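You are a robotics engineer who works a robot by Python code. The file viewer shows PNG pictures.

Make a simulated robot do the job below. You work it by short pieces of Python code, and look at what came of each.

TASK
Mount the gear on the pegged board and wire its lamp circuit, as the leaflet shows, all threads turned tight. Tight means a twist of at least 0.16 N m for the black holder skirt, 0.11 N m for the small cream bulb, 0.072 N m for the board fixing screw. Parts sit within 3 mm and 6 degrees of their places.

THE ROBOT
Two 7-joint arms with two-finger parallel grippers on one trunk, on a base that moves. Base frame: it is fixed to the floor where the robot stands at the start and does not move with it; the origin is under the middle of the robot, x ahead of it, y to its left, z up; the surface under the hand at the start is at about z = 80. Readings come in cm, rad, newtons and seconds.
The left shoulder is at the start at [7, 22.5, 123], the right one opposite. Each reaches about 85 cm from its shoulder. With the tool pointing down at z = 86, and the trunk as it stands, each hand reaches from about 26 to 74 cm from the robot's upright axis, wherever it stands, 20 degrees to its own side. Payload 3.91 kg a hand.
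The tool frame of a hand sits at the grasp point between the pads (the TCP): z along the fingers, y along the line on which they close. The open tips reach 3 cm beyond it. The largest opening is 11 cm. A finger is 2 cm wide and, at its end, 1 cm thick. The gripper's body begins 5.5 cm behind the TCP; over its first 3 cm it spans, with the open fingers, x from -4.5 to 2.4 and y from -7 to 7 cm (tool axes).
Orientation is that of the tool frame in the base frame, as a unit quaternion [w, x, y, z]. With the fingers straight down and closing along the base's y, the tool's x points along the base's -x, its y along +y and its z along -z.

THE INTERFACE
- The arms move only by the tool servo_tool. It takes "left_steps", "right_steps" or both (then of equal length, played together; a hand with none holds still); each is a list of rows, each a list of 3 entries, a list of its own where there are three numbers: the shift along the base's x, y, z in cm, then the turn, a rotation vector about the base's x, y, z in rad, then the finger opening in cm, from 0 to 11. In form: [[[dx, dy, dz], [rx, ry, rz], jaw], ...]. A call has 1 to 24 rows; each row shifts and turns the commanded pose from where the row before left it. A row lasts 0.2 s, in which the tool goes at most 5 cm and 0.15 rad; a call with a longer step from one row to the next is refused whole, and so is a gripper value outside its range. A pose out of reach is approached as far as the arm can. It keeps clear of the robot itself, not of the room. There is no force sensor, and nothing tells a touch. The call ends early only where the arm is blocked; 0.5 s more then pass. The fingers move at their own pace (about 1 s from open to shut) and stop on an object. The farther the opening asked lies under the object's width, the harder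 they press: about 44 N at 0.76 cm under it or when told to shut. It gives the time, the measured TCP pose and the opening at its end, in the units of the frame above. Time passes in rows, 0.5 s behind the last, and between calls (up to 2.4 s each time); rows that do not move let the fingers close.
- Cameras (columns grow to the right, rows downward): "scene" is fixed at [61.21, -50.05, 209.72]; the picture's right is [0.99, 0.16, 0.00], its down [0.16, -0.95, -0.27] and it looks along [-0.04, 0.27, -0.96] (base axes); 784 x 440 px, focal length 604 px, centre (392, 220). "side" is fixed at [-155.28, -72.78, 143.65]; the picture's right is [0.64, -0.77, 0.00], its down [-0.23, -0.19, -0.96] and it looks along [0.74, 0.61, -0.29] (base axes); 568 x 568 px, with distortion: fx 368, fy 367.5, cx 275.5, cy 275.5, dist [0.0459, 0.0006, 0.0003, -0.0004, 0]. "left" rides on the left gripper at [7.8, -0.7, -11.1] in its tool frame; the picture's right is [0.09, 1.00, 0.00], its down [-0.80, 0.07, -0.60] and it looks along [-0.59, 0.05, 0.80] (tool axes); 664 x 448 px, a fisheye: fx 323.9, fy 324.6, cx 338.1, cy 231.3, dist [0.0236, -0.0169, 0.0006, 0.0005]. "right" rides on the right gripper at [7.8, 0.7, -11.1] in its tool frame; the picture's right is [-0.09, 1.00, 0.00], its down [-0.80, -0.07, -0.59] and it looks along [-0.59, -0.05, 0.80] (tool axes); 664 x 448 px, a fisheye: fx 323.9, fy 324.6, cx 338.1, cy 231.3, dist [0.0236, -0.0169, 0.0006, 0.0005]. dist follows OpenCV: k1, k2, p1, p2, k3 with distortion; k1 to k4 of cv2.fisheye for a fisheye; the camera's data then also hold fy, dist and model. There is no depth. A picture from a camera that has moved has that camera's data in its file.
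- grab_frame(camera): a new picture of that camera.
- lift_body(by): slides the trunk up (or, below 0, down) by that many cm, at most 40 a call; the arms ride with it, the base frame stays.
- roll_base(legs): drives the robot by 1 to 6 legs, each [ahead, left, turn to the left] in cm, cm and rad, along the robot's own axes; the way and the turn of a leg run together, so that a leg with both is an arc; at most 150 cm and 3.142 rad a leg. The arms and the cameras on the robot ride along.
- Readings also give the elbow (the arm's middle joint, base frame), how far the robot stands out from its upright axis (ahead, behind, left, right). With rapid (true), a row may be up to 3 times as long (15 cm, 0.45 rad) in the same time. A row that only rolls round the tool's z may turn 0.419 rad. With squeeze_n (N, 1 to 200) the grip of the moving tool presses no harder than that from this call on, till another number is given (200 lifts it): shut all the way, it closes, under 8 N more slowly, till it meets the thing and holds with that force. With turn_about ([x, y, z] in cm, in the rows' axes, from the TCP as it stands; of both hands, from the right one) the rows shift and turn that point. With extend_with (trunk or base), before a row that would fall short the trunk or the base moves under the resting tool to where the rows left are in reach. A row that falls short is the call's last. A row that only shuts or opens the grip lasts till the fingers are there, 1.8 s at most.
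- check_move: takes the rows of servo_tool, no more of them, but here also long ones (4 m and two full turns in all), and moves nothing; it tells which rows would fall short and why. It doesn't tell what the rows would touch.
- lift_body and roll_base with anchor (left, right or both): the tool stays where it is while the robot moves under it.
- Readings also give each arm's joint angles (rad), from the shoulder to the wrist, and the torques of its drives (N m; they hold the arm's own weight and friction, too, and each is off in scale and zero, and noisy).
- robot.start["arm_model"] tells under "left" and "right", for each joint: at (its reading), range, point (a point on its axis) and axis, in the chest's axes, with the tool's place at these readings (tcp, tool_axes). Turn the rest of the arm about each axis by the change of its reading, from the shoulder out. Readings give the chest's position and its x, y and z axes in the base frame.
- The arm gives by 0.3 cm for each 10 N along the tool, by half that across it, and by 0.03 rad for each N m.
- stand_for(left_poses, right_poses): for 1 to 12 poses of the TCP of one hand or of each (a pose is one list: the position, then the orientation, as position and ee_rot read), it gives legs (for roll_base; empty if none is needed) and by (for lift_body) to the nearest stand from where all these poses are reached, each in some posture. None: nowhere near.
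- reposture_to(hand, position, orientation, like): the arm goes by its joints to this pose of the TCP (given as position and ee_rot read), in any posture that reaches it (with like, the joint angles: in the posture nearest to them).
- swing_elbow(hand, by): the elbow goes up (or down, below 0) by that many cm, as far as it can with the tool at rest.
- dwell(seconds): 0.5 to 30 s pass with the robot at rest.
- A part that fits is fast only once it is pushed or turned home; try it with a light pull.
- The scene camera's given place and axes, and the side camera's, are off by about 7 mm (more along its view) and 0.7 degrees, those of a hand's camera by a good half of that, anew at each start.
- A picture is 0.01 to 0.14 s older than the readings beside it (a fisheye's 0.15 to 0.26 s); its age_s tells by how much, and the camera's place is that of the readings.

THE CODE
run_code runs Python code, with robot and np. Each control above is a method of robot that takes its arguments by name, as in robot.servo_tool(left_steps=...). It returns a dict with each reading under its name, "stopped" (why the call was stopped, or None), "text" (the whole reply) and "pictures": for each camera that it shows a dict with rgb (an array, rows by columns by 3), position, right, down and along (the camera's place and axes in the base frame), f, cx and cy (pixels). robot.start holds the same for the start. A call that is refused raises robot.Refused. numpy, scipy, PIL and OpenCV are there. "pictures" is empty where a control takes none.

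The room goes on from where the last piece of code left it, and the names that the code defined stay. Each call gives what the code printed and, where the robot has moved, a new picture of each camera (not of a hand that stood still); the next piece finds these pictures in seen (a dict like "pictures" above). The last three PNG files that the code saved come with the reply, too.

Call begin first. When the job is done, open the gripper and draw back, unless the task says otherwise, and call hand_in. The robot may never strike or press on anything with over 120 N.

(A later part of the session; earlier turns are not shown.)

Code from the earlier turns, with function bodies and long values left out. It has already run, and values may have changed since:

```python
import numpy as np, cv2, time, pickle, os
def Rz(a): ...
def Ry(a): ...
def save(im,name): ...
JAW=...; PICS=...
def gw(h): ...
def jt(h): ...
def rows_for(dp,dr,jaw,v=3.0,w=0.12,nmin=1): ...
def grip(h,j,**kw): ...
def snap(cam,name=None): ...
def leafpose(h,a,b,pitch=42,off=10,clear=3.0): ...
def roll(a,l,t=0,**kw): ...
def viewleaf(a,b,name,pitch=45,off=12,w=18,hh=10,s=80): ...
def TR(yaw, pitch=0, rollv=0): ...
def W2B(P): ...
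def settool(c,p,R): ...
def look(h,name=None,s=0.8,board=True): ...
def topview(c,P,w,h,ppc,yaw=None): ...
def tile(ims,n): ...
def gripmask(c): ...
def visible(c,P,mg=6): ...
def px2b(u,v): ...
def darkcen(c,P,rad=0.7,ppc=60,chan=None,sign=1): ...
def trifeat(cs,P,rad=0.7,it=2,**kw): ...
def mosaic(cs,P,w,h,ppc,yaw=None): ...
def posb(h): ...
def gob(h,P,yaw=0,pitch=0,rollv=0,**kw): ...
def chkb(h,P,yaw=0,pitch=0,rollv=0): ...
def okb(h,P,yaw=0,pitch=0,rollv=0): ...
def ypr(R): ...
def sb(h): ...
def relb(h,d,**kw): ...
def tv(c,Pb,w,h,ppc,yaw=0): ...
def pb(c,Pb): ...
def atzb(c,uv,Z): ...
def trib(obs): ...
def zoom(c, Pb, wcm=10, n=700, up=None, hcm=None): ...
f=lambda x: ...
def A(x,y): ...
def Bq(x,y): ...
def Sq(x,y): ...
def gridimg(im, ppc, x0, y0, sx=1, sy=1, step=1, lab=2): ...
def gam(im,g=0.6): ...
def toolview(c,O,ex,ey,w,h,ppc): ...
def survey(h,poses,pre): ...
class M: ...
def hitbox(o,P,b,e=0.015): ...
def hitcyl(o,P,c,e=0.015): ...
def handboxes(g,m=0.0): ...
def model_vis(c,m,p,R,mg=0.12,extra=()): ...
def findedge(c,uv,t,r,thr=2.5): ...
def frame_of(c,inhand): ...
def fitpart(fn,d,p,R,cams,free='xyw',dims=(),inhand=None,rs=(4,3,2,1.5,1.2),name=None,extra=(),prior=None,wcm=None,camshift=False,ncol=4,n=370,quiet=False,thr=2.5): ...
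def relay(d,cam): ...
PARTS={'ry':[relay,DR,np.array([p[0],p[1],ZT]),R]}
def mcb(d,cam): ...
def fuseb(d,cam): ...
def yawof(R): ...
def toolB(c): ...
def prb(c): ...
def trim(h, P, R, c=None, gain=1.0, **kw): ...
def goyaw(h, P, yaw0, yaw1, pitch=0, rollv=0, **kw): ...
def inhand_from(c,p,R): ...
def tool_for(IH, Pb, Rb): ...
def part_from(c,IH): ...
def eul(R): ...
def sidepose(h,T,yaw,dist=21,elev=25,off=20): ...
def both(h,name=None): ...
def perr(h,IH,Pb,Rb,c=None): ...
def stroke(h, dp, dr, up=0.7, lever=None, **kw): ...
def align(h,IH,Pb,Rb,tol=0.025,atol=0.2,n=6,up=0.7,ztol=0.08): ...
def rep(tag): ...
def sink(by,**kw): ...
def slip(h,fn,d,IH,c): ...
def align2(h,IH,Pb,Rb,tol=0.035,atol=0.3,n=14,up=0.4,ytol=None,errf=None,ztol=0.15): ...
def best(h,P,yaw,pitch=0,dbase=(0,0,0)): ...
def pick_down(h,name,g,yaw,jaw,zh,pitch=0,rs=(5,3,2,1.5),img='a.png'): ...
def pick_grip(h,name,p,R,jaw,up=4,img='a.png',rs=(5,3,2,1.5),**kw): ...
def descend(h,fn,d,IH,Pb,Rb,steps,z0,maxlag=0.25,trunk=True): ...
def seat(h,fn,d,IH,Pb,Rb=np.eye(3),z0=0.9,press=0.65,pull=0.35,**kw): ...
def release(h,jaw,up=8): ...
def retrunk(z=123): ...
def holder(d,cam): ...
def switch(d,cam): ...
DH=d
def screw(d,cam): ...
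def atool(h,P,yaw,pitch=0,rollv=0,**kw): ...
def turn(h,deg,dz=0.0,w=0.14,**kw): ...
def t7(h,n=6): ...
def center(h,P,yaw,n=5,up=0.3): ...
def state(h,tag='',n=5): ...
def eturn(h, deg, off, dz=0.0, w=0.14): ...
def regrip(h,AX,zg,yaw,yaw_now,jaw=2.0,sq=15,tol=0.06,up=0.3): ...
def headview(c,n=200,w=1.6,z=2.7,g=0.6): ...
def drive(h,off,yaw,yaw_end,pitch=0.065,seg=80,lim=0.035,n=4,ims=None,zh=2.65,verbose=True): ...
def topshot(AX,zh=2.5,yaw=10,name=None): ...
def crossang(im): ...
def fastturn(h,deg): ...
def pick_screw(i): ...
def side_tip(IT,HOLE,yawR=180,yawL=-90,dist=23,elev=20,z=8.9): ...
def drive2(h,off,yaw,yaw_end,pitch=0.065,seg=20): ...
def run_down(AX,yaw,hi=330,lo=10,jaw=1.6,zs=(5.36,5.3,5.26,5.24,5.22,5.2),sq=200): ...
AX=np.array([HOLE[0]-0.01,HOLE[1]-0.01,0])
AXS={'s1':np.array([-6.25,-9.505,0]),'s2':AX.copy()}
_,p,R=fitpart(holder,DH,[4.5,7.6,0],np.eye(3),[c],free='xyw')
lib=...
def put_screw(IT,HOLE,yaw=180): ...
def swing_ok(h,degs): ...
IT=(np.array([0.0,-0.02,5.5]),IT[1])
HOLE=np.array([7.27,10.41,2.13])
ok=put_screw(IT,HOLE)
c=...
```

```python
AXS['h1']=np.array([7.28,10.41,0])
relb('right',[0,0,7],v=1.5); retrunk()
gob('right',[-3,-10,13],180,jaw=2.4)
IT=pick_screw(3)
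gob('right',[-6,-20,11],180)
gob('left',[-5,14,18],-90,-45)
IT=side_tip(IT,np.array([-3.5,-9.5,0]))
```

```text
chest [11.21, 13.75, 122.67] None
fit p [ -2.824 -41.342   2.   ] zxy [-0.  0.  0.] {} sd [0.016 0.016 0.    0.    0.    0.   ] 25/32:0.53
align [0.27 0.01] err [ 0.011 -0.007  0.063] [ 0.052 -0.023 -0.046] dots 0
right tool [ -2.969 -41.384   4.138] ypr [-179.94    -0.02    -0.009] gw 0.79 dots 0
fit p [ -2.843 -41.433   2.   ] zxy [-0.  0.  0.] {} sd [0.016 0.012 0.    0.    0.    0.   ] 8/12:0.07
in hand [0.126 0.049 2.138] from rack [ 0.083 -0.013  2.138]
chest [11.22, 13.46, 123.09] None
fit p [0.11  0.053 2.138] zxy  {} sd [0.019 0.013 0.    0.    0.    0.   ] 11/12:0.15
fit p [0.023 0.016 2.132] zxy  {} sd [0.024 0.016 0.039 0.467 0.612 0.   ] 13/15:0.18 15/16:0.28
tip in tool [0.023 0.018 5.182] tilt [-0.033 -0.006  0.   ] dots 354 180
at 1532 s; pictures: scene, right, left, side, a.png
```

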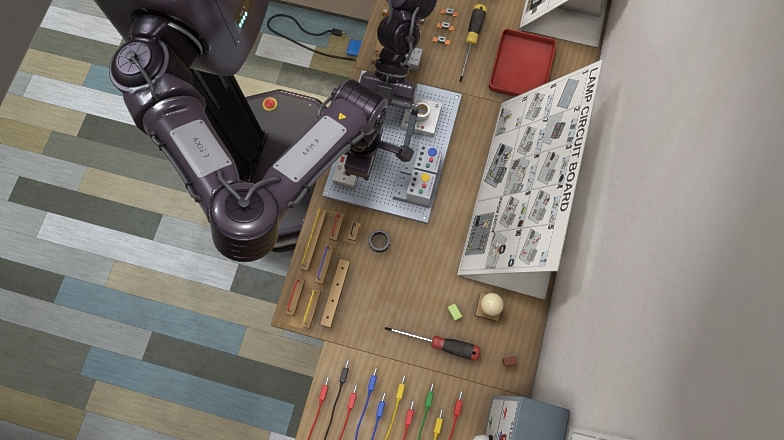

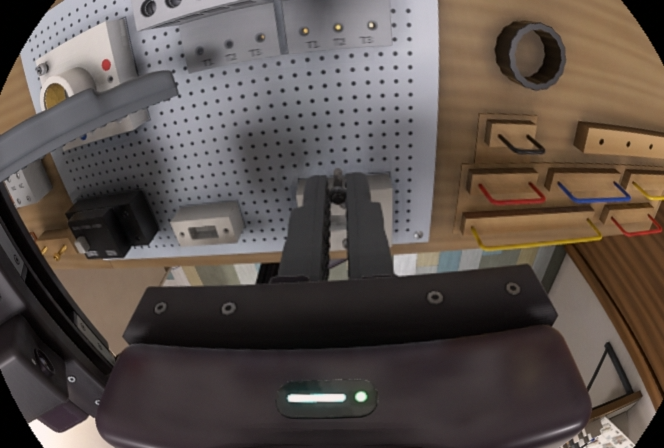

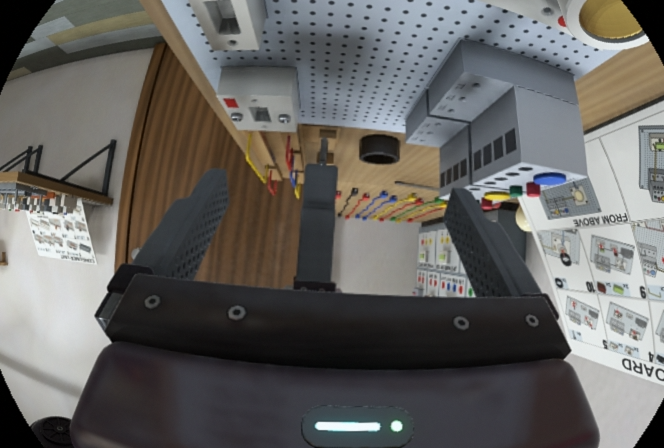

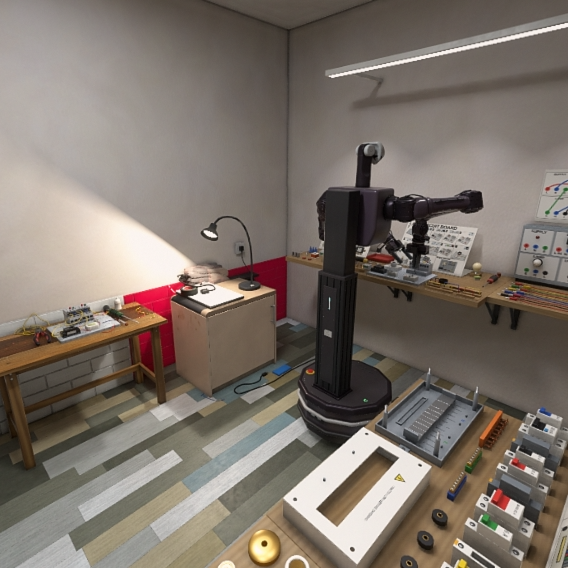

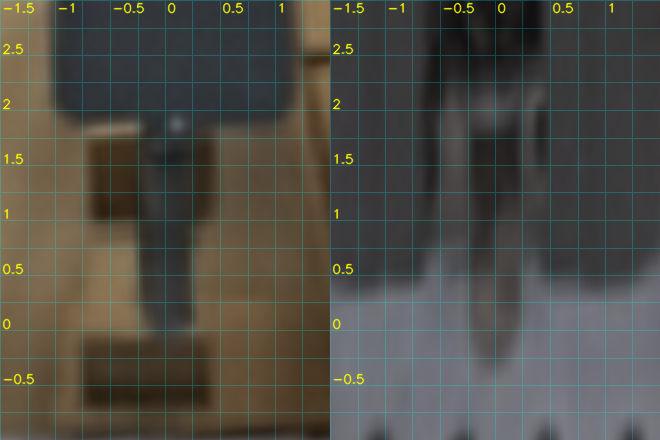

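```python
relb('left',[0,10,9],v=2); gob('left',[-4,32,18],-90,-40)
gob('right',[-1,0,12],180); gob('right',[1.7,4.8,11],180); gob('right',[1.7,4.8,8.8],180,v=1.5)
c=look('right'); prb(c)
_,p,R=fitpart(holder,DH,[4.5,7.6,0],np.eye(3),[c],free='xyw'); PARTS['holder'][2:]=[p,R]; HOLE=p+R@[-2.8,-2.8,2.13]; print(HOLE)
HOLE=(HOLE*2+[1.7,4.8,2.13])/3
ok=put_screw(IT,HOLE); print(ok)
if ok:
    grip('right',1.4); relb('right',[0,0,0.5]); c=look('right'); save(zoom(c,HOLE+[0,0,0.5],3,300),'a.png'); swing_ok('right',[150,-170])
```

```text
right tool [1.7   4.612 8.838] ypr [-179.973    0.295   -0.31 ] gw 0.79 dots 358
fit p [4.469 7.617 0.   ] zxy [-0.049  0.     0.   ] {} sd [0.004 0.003 0.    0.    0.    0.074] 162/170:0.15
[1.667 4.82  2.13 ]
align [0.2  0.21 0.07 0.06 0.04 0.08 0.03] err [ 0.03  -0.016 -0.01 ] [-0.186  0.187  0.011] dots 350
cmd z 2.20 part-seat [ 0.012 -0.021  2.138] [-0.   0.2 -0.2]  gw 0.79 tq [16.4  2.6  6.4 -1.2 -0. ]
cmd z 1.95 part-seat [-0.027 -0.003  1.896] [-0.   0.2 -0.2]  gw 0.79 tq [16.   2.9  6.6 -1.  -0. ]
cmd z 1.65 part-seat [0.011 0.021 1.64 ] [-0.   0.2 -0.2]  gw 0.79 tq [16.1  2.4  6.6 -1.   0. ]
cmd z 1.05 part-seat [-0.029  0.03   1.049] [-0.   0.2 -0.2]  gw 0.79 tq [15.9  2.5  6.3 -1.2 -0. ]
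cmd z 0.45 part-seat [ 0.021 -0.017  0.422] [-0.   0.2 -0.2]  gw 0.79 tq [15.9  2.8  6.5 -1.2 -0. ]
cmd z 0.10 part-seat [0.021 0.017 0.06 ] [-0.   0.2 -0.2]  gw 0.79 tq [15.7  1.9  6.7 -1.1  0.2]
True
150 every row is in reach
-170 every row is in reach
[ 1.737  0.227 -1.995  1.693 -1.164  0.108 -0.117]
at 1565 s; pictures: scene, right, left, side, a.png
```

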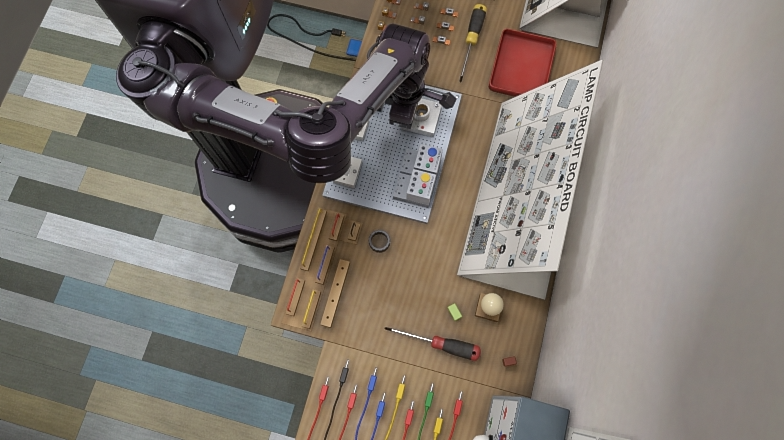

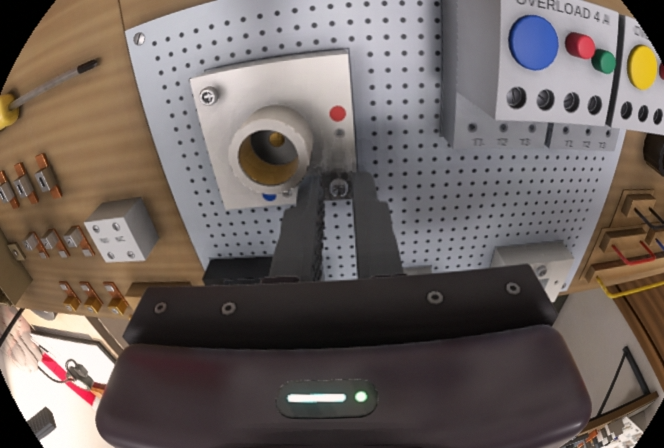

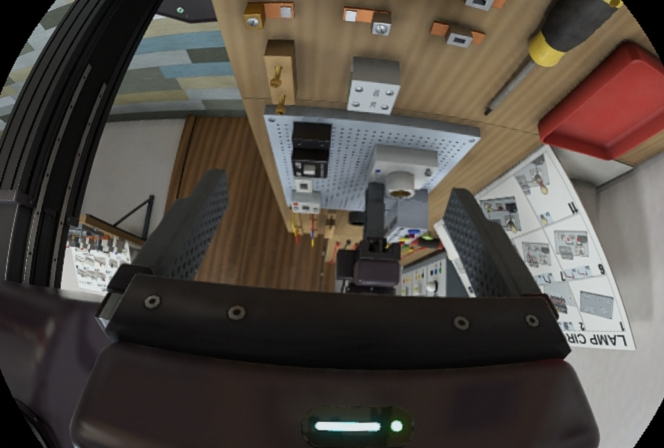

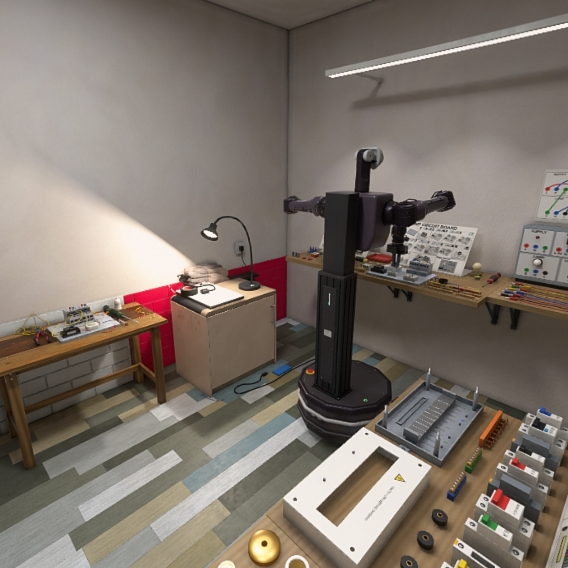

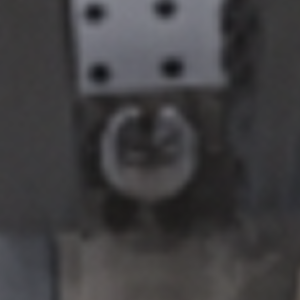

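```python
lib = r'''
def regrip(h,AX,zg,yaw,yaw_now,jaw=2.0,sq=15,tol=0.06,up=0.3):
    grip(h,jaw); relb(h,[0,0,up],v=1.5)
    if abs(yaw-yaw_now)>1: turn(h,yaw-yaw_now)
    c=look(h); e=np.array([AX[0],AX[1],zg])-toolB(c)[0]; relb(h,e*[.6,.6,0]); relb(h,[0,0,e[2]+0.3],nmin=2,v=1.0); relb(h,[0,0,-0.3],nmin=2); k=0
    for i in range(8):
        c=look(h); e=np.array([AX[0],AX[1],zg])-toolB(c)[0]; k+=1
        if np.linalg.norm(e[:2])<tol and abs(e[2])<0.06: break
        stroke(h,e/(k+1),[0,0,0],0.25)
    grip(h,0.0,squeeze_n=sq); c=look(h); off=(toolB(c)[0]-AX)*[1,1,0]
    print('regrip tries',k,'p',toolB(c)[0],'gw',gw(h)); return off
def run_down(AX,yaw,hi=330,lo=10,jaw=1.6,zs=(5.36,5.3,5.26,5.24,5.22,5.2),sq=200,up=0.3):
    h='right'; n=0
    for zg in zs:
        off=regrip(h,AX,zg,hi,yaw,jaw=jaw,sq=sq,up=up)
        if zg==zs[0]: relb(h,[0,0,-0.08])
        off,yaw,T=drive2(h,off,hi,lo,pitch=0.065 if zg>5.25 else 0.03)
        if T[-6:].mean()>0.035: break
    return off,yaw,T
'''
open('lib25.py','w').write(lib); exec(lib)
AX=np.array([1.69,4.81,0]); AXS['h2']=AX.copy()
relb('right',[0,0,2.4]); center('right',AX+[0,0,8.1],180,n=4)
off,yaw,T=run_down(AX,180,jaw=1.4,up=2.6)
```

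```text
center [[-0.0, -0.08, -0.05], [0.06, 0.03, -0.01], [0.09, -0.04, 0.06], [0.0, 0.1, 0.09]]
regrip tries 8 p [1.738 4.801 5.492] gw 0.74
  T [1, 2, -1, 1, 1, 3, -1, 3, 0, 2, 2, 1, 0, 2, 0, -7] mean 0.006 z 5.492->5.399 gw 0.74 0.74
regrip tries 4 p [1.732 4.803 5.362] gw 0.76
  T [4, -1, 3, -2, 1, 1, 1, -3, -2, 1, 0, -9, -2, -1, 0, -2] mean -0.007 z 5.362->5.287 gw 0.76 0.76
regrip tries 3 p [1.716 4.798 5.164] gw 0.77
  T [2, -1, 3, 8, -2, -5, 2, 4, 2, -1, -6, 0, 4, 4, -7, -2] mean 0.003 z 5.164->5.162 gw 0.77 0.79
regrip tries 1 p [1.747 4.773 5.333] gw 0.74
  T [2, -1, 0, 2, 0, -1, -5, -1, 2, 0, -1, -6, -5, 0, -8, 2] mean -0.013 z 5.333->5.292 gw 0.7 0.74
regrip tries 5 p [1.709 4.811 5.163] gw 0.77
  T [0, 0, 2, 0, 1, 1, -1, -1, -4, -2, 7, 9, 7, 6, 6, 9] mean 0.025 z 5.163->5.262 gw 0.7 0.77
at 1762 s; pictures: scene, right, side
```

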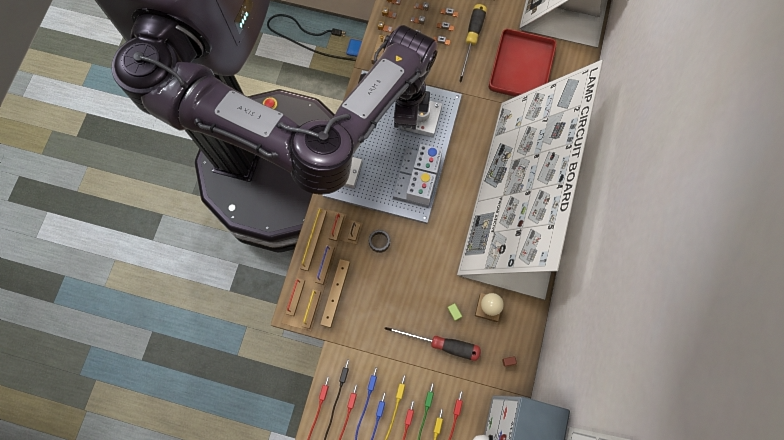

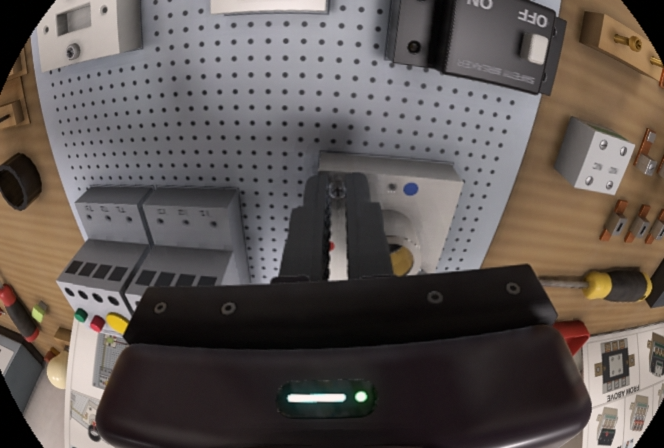

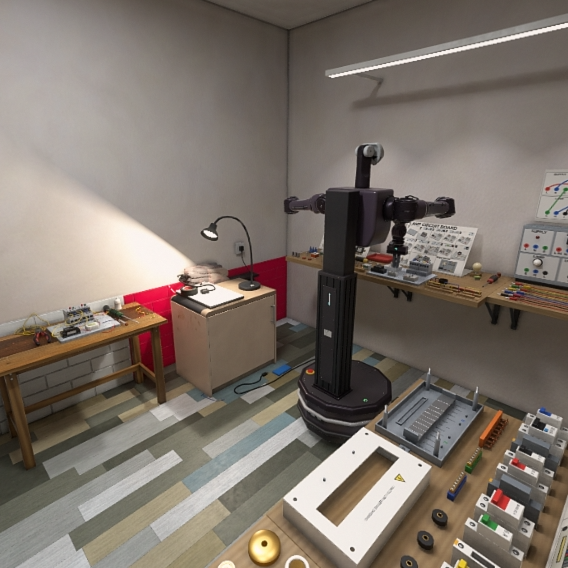

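```python
grip('right',1.4); relb('right',[0,0,5],v=1.5); turn('right',170)
AX=AXS['h1']; gob('right',AX+[0,0,10],180); c=look('right')
_,p,R=fitpart(holder,DH,[4.5,7.6,0],np.eye(3),[c],free='xyw'); PARTS['holder'][2:]=[p,R]
relb('right',[0,0,-1.8]); center('right',AX+[0,0,8.1],180,n=4)
off,yaw,T=run_down(AX,180,jaw=1.4,up=2.6)
```

```text
fit p [4.505 7.568 0.   ] zxy [0.131 0.    0.   ] {} sd [0.006 0.006 0.    0.    0.    0.135] 100/114:0.23
center [[-0.21, -0.1, 0.02], [0.11, 0.16, -0.05], [0.15, 0.08, -0.06], [0.01, 0.09, -0.01]]
regrip tries 2 p [ 7.373 10.363  5.33 ] gw 0.77
  T [-2, 1, 0, 2, 2, 1, 2, 3, 2, -4, 7, -8, 0, -2, 1, -6] mean -0.001 z 5.329->5.238 gw 0.75 0.77
regrip tries 3 p [ 7.323 10.412  5.368] gw 0.75
  T [1, -9, 1, -1, -2, 1, 1, 0, 3, -1, -4, 1, 2, 2, 1, -2] mean -0.004 z 5.368->5.263 gw 0.75 0.76
regrip tries 1 p [ 7.275 10.417  5.328] gw 0.76
  T [1, 2, 2, -3, 1, 0, -2, 1, 1, 4, 2, -3, -3, 2, 1, 2] mean 0.005 z 5.328->5.222 gw 0.76 0.77
regrip tries 1 p [ 7.347 10.389  5.257] gw 0.77
  T [0, 0, -7, -1, 2, -6, 0, 3, 2, -4, 1, 1, 2, -4, 1, -1] mean -0.007 z 5.256->5.176 gw 0.74 0.77
regrip tries 2 p [ 7.312 10.408  5.191] gw 0.75
  T [0, -3, 4, -3, -5, 2, 0, -7, 8, 10, 13, 7, 5, 11, 0, 7] mean 0.031 z 5.190->5.229 gw 0.69 0.8
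at 1943 s; pictures: scene, right, side
```

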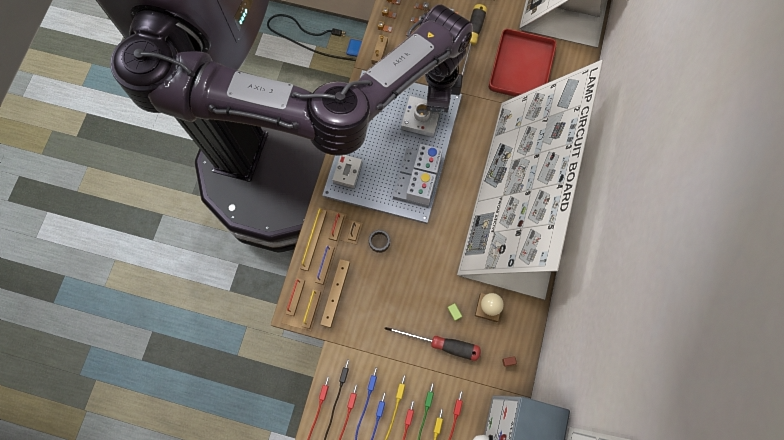

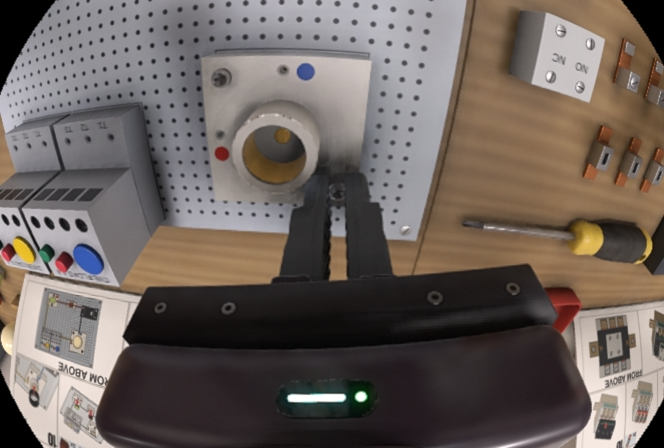

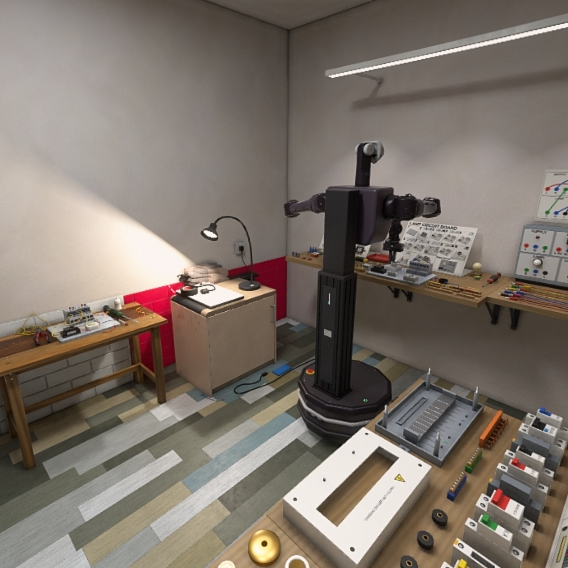

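```python
grip('right',1.4); relb('right',[0,0,6],v=1.5); retrunk(); grip('right',3.0)
def topshot(AX,zh=2.5,yaw=10,name=None,z=8.6):
    P=np.array([AX[0],AX[1],0])+Rz(yaw)@[3.2,0,0]
    gob('right',P+[0,0,11],yaw,10); gob('right',P+[0,0,z],yaw,10,v=1.5); c=look('right',name); relb('right',[0,0,2.5])
    im=tv(c,[AX[0],AX[1],zh],1.6,1.6,200).astype(float); im=(im-np.percentile(im,1))/(np.percentile(im,99.5)-np.percentile(im,1))
    return (255*np.clip(im,0,1)).astype(np.uint8)
TOP={}
for k in ('h1','h2','s1','s2'):
    if k=='s1': gob('right',[-3,2,12],10,10)
    TOP[k]=topshot(AXS[k],name='top_'+k); print(k,crossang(TOP[k]))
save(np.hstack(list(TOP.values())),'a.png')
```

```text
chest [11.24, 13.65, 123.29] None
h1 (34.3, np.float64(30.9), (0, 0))
h2 (7.0, np.float64(36.2), (0, 3))
s1 (69.7, np.float64(32.9), (-3, 3))
s2 (78.5, np.float64(37.9), (0, 3))
at 1963 s; pictures: scene, right, left, side, a.png
```

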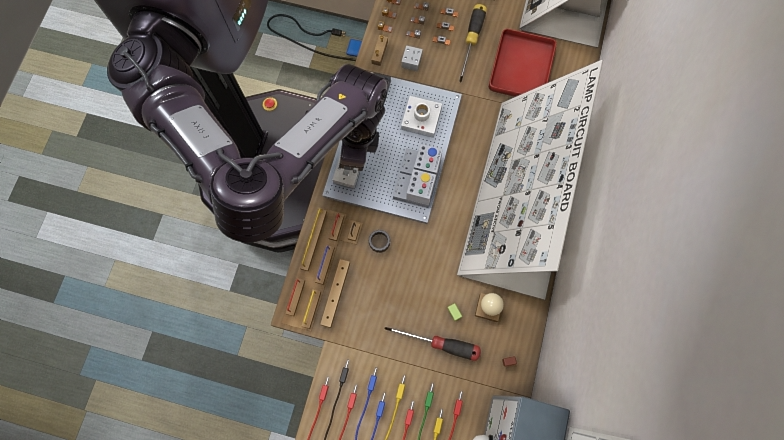

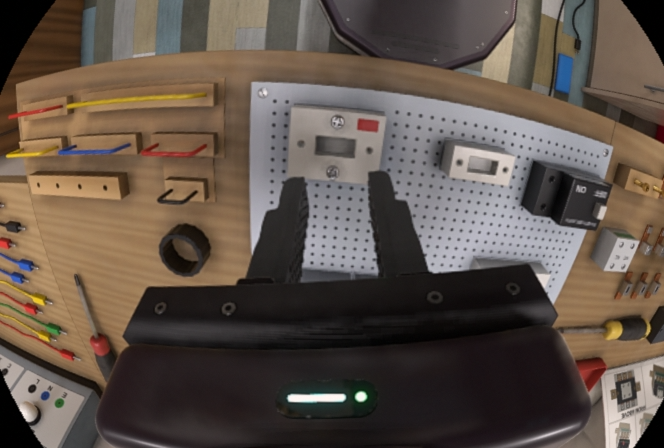

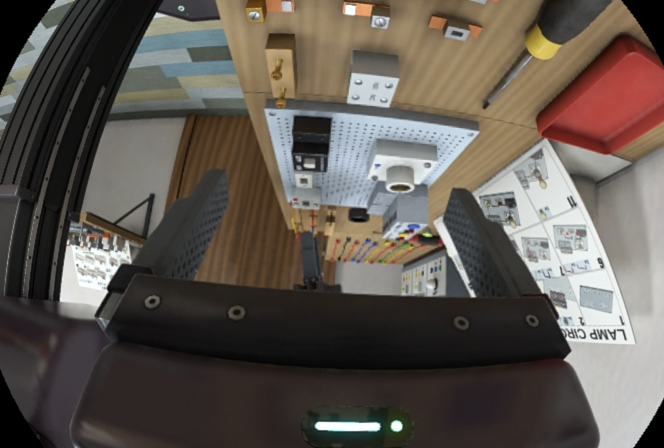

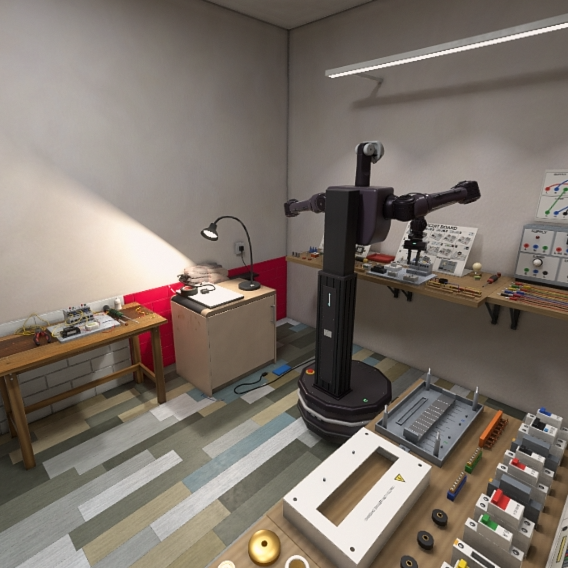

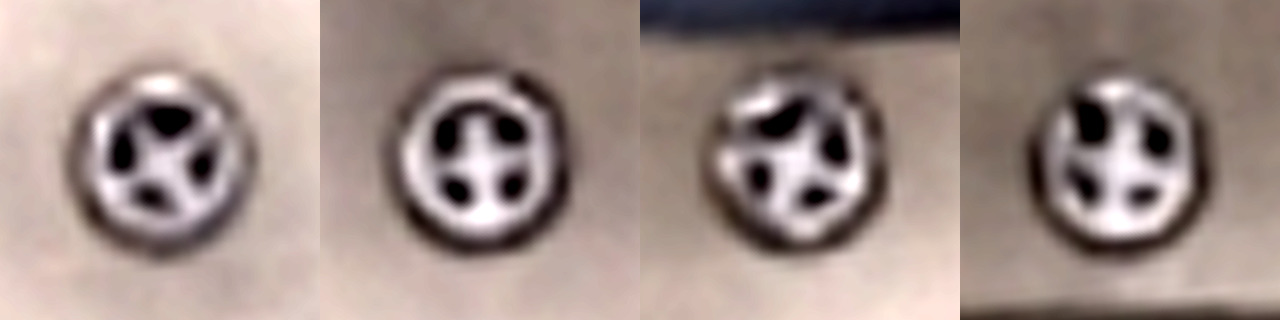

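```python
import os
import inspect
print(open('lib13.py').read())
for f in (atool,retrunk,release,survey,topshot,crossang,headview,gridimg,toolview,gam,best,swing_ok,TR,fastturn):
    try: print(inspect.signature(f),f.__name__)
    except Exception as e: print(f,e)
for k in ['a0','a1','a2','b0','b1','b2','b3','b4','b5','c0','c1','c2','c3','c4','c5','c6','d0','d1','d2','d3','d4','d5','d6','d7']:
    c=PICS[k]; print(k,c['hand'],np.round(W2B(c['position']),1),c['nd'],np.round(pb(c,[20,-40.3,0]),0))
save(tile([PICS[k]['rgb'] for k in ['c0','c1','c2','c3','c4','c5']],2),'a.png')
save(snap('scene')['rgb'],'b.png')
```

```text
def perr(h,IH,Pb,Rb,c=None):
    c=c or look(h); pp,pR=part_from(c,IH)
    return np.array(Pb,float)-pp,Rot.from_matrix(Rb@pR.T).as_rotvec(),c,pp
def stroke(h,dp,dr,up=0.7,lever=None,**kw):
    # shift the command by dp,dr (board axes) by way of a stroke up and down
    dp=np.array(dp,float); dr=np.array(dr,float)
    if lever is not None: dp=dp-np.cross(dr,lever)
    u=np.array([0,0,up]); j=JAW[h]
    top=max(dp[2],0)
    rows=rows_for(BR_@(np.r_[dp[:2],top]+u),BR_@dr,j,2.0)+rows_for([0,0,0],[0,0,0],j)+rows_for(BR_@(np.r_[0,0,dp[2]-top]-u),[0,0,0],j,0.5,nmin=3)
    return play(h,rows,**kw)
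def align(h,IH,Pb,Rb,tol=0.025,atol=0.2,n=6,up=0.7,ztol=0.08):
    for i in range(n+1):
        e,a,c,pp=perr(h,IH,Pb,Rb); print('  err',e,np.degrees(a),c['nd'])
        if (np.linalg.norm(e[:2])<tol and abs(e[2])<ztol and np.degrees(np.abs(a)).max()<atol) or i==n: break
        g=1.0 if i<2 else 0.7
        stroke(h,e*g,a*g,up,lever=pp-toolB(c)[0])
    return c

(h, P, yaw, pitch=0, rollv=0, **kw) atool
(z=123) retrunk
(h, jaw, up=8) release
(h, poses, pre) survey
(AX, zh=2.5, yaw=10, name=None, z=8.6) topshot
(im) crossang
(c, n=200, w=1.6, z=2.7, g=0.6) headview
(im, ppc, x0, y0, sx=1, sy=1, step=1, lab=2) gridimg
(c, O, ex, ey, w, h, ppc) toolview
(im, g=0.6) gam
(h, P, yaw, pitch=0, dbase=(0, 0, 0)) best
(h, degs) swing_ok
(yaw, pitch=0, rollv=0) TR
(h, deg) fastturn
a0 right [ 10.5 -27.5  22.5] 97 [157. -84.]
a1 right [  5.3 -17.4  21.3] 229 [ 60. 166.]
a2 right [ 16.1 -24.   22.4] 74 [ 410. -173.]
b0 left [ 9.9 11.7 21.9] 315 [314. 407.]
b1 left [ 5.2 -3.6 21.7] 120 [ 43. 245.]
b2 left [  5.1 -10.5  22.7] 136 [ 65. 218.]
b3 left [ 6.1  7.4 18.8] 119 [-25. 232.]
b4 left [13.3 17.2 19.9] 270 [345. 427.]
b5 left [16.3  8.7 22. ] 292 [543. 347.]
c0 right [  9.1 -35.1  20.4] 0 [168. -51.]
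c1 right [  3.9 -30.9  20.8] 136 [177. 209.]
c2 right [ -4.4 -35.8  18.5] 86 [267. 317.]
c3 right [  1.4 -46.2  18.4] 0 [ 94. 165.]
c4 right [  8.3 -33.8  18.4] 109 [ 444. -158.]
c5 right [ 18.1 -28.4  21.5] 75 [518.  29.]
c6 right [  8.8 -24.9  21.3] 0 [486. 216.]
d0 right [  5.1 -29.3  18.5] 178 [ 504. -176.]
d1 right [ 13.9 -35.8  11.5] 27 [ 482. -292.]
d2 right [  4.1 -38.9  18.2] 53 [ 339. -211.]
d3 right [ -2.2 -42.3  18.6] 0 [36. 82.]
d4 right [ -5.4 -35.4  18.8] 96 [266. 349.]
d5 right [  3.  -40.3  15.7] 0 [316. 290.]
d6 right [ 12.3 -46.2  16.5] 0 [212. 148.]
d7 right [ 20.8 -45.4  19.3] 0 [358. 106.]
at 1963 s; pictures: a.png, b.png
```

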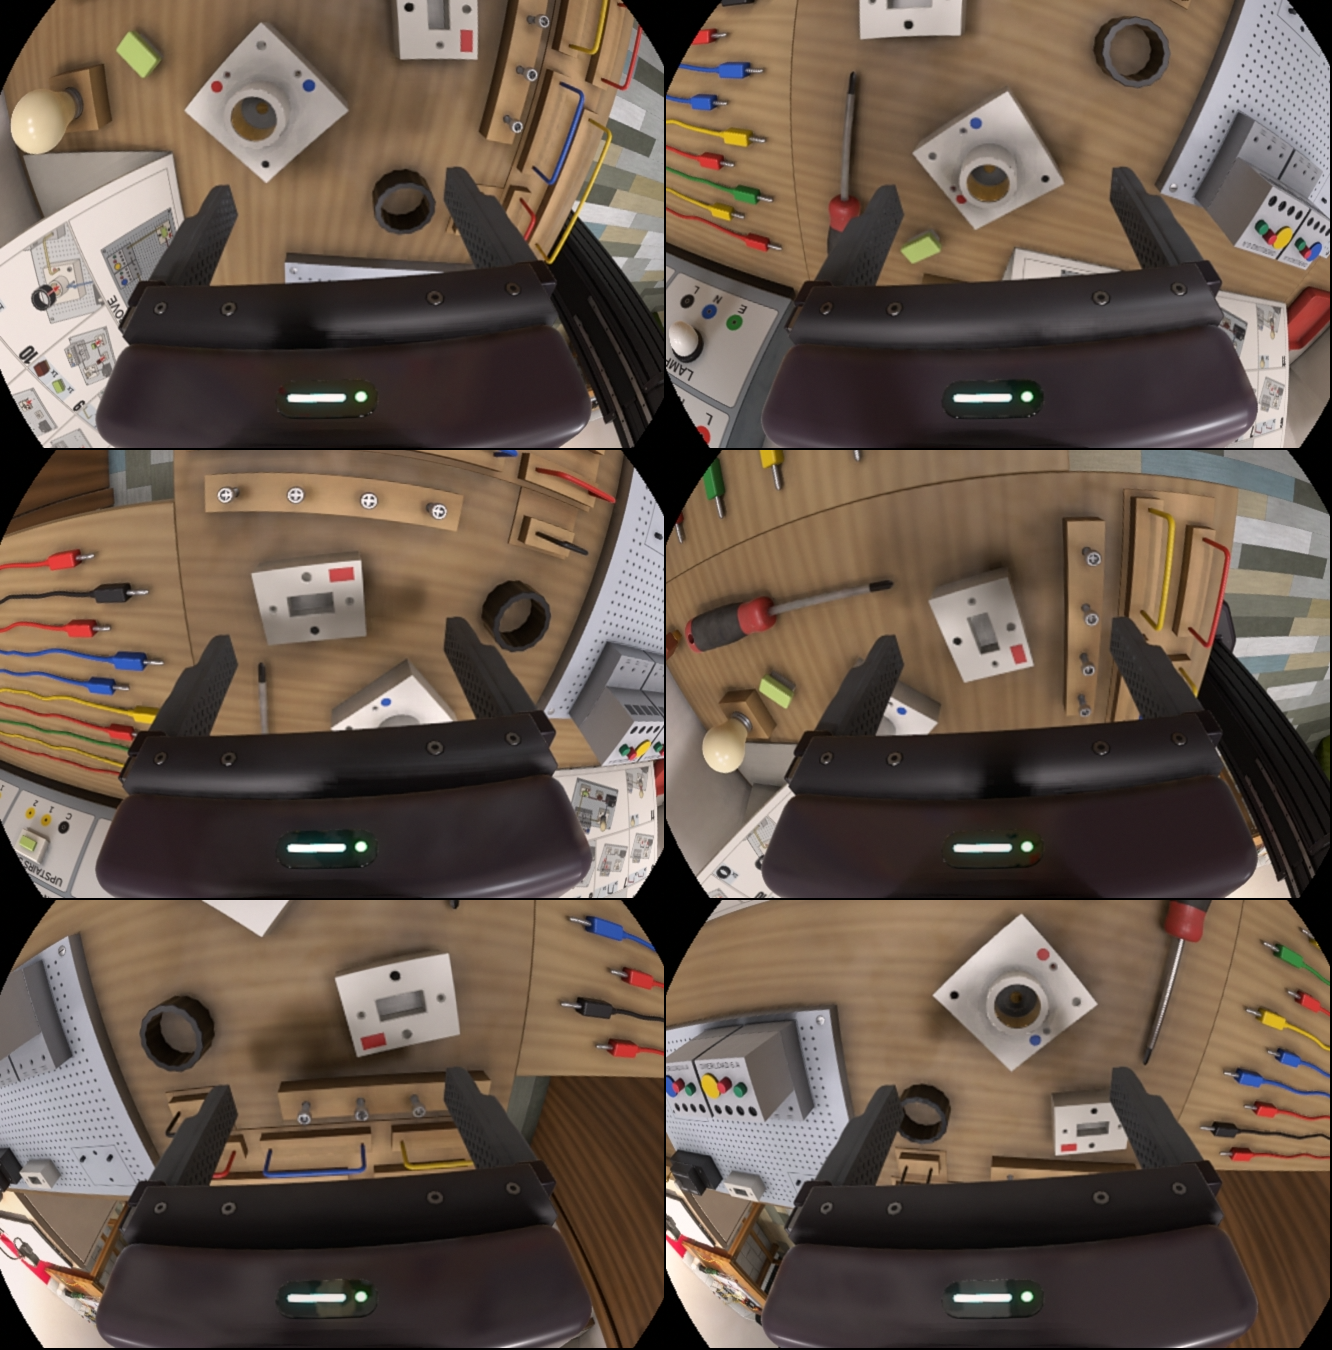

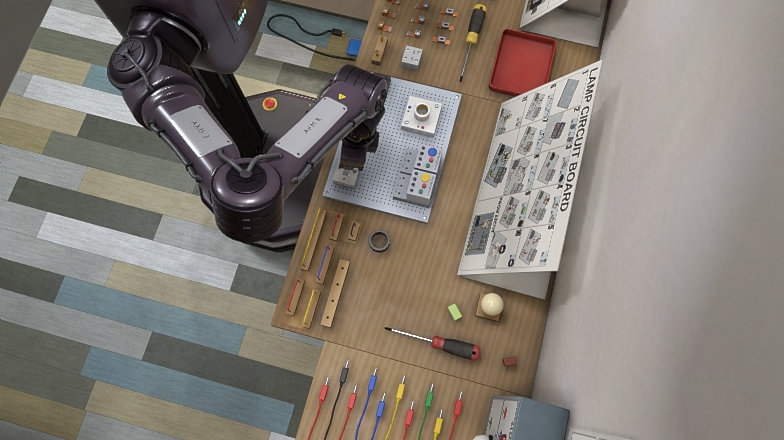

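```python
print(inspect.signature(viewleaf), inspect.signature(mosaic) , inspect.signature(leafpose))
save(tile([PICS[k]['rgb'] for k in ['l45','l6','l7','l8','l910','l11']],2),'a.png')
save(tile([gridimg(tv(PICS[k],[20,-40.3,0.2],10,26,40),40,-40.3,20,-1,-1,1,2) for k in ['d5','d6','d7']],3),'b.png')
```

```text
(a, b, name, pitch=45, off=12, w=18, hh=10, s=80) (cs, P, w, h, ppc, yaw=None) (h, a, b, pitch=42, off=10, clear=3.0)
at 1963 s; pictures: a.png, b.png
```

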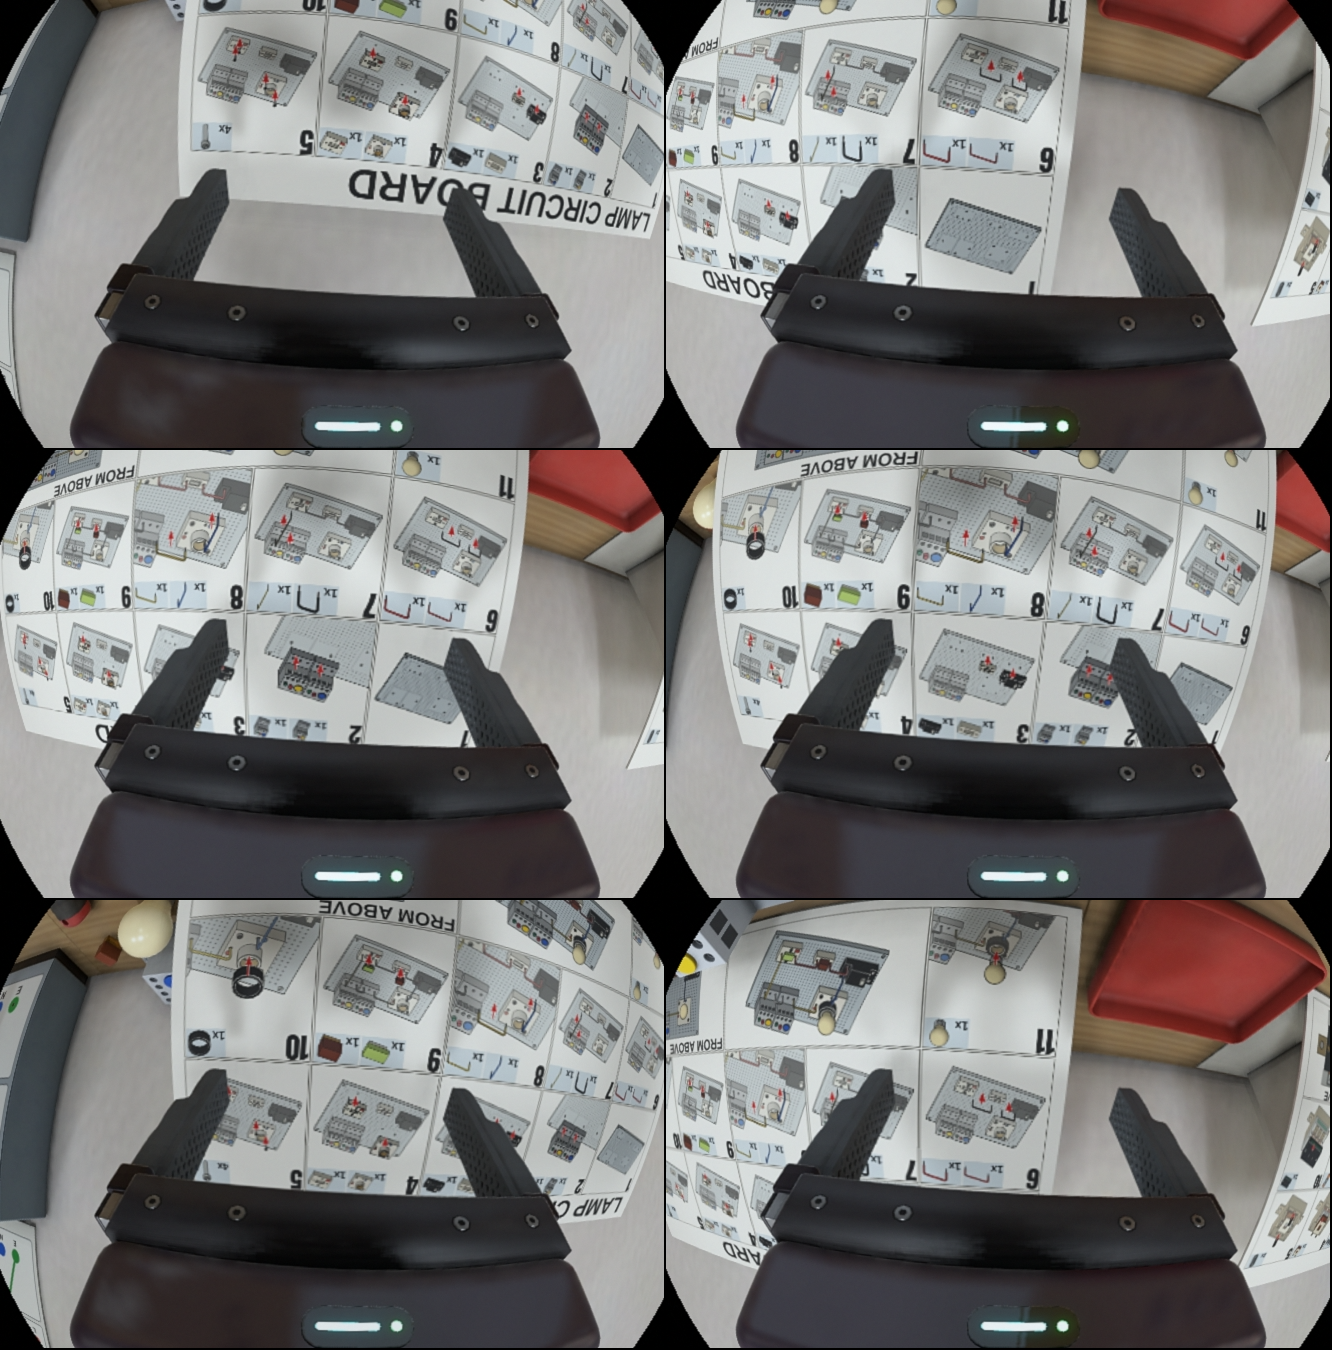

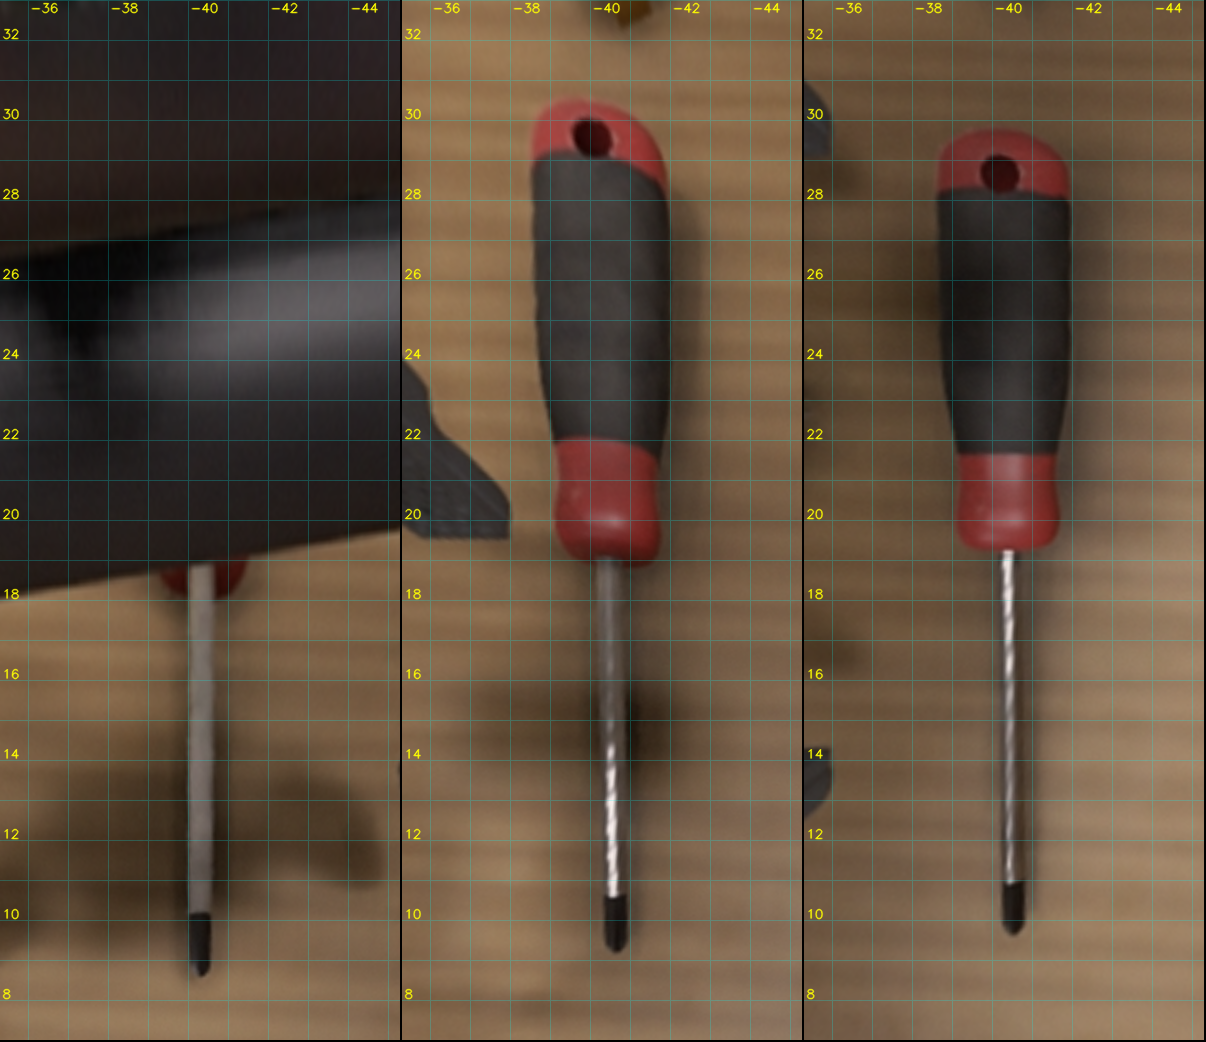

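```python
sb('right'); sb('left')
relb('right',[0,0,7],v=2)
gob('right',[-4,-10,18],90,0)
gob('right',[-2,-14,18],180,0,jaw=5)
roll(0,-15)
sb('right'); sb('left')
print(okb('right',[20.8,-40.3,12],180), okb('right',[20.8,-40.3,1.8],180))
```

```text
right B [-6.696 -8.953 11.275] yaw,pitch,roll [10.347 10.112 -0.083] gw 3.01 q [ 1.876  0.665 -2.093  2.091 -1.236  0.209  2.752] t 1962.6
left B [-4.283 32.023 16.455] yaw,pitch,roll [-90.205 -40.282   0.059] gw 10.99 q [ 0.159  1.353 -0.161  2.037 -1.316  0.421  0.552] t 1962.6
base [8.98, -1.18, -0.116] stopped None
right B [ -2.18  -28.967  18.115] yaw,pitch,roll [179.429  -0.114   0.007] gw 5.01 q [ 2.222  0.815 -2.25   2.154 -1.19   0.26  -0.328] t 1971.7
left B [-4.179 16.788 16.465] yaw,pitch,roll [-90.591 -40.365  -0.053] gw 10.99 q [ 0.159  1.351 -0.162  2.037 -1.316  0.419  0.552] t 1971.7
True True
at 1972 s; pictures: scene, right, left, side
```

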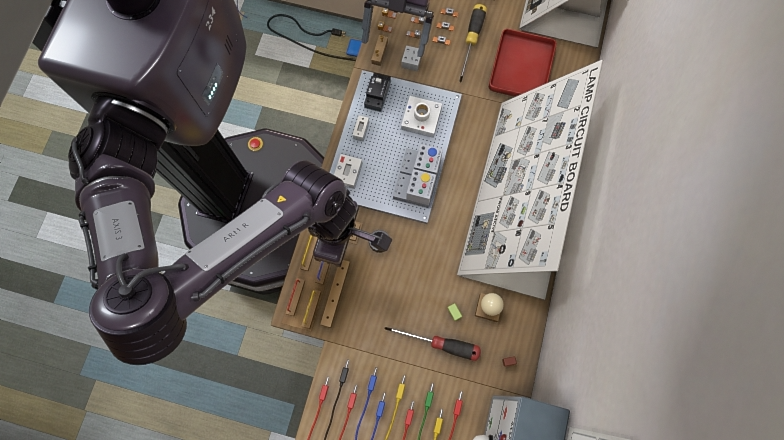

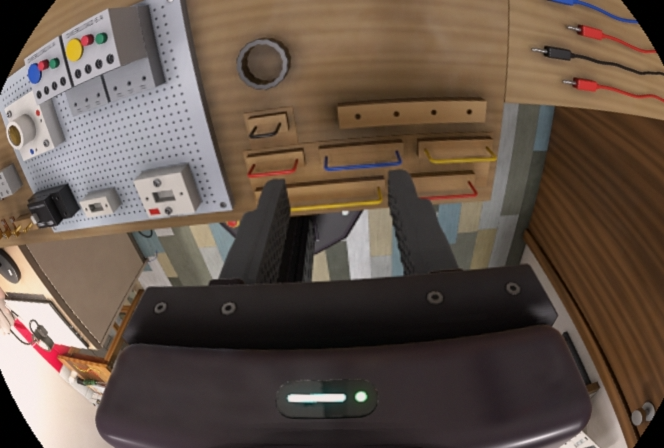

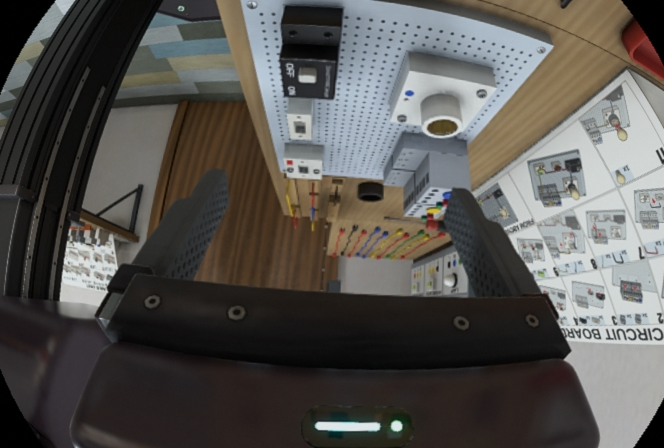

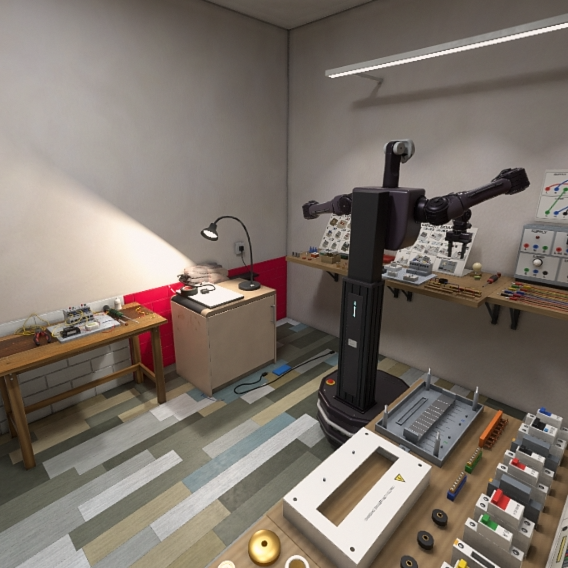

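```python
def sdrv(d,cam):
    # tip at the origin, axis along +z
    m=M(cam)
    m.side(0,0,d['rs'],0.9,d['z1']-0.2,16)
    m.circle(0,0,d['zb'],d['rs'],8)
    m.cyls+=[(0,0,d['rs'],0.5,d['z1']),(0,0,d['rf'],d['z1']+0.3,d['z2']),(0,0,d['rh'],d['z2']+2,d['z3'])]
    m.side(0,0,d['rf'],d['z1']+0.5,d['z1']+1.5,4)
    m.circle(0,0,d['z2'],d['r2'],20)
    m.side(0,0,d['rh'],d['z2']+2.6,d['z3']-0.1,10)
    m.circle(0,0,d['z3'],d['rh'],20)
    return m
DD=dict(rs=0.28,zb=1.3,z1=10.1,z2=12.6,z3=19.0,rf=1.3,r2=1.28,rh=1.65)
cs=[]
for i,(P,yaw) in enumerate([([12,-38,11],180),([16,-38,10],100),([18,-42,10.5],250)]):
    if okb('right',P,yaw):
        gob('right',P,yaw); cs.append(look('right','sd%d'%i))
cs+= [PICS[k] for k in ('d6','d7','c3')]
R0=Ry(90-3.5)
DD,pD,RD_=fitpart(sdrv,DD,[9.2,-40.4,-1.05],R0,cs,free='xyzvw',dims=('rs','z2','z3','rf','r2','rh'),rs=(6,4,3,2,1.5),name='a.png',ncol=3,n=420,camshift=True)
print(pD,RD_[:,2])
```

```text
fit p [  9.249 -40.406  -0.805] zxy [ 0.123 -0.    86.597] {'rs': 0.216, 'z2': 12.392, 'z3': 18.514, 'rf': 1.238, 'r2': 1.218, 'rh': 1.599} sd [0.025 0.02  0.054 0.    0.113 0.035] 44/45:0.28 80/85:0.22 88/96:0.30 81/85:0.37 95/95:0.29 69/83:0.39
[  9.249 -40.406  -0.805] [0.998 0.002 0.059]
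at 1984 s; pictures: scene, right, side, a.png
```

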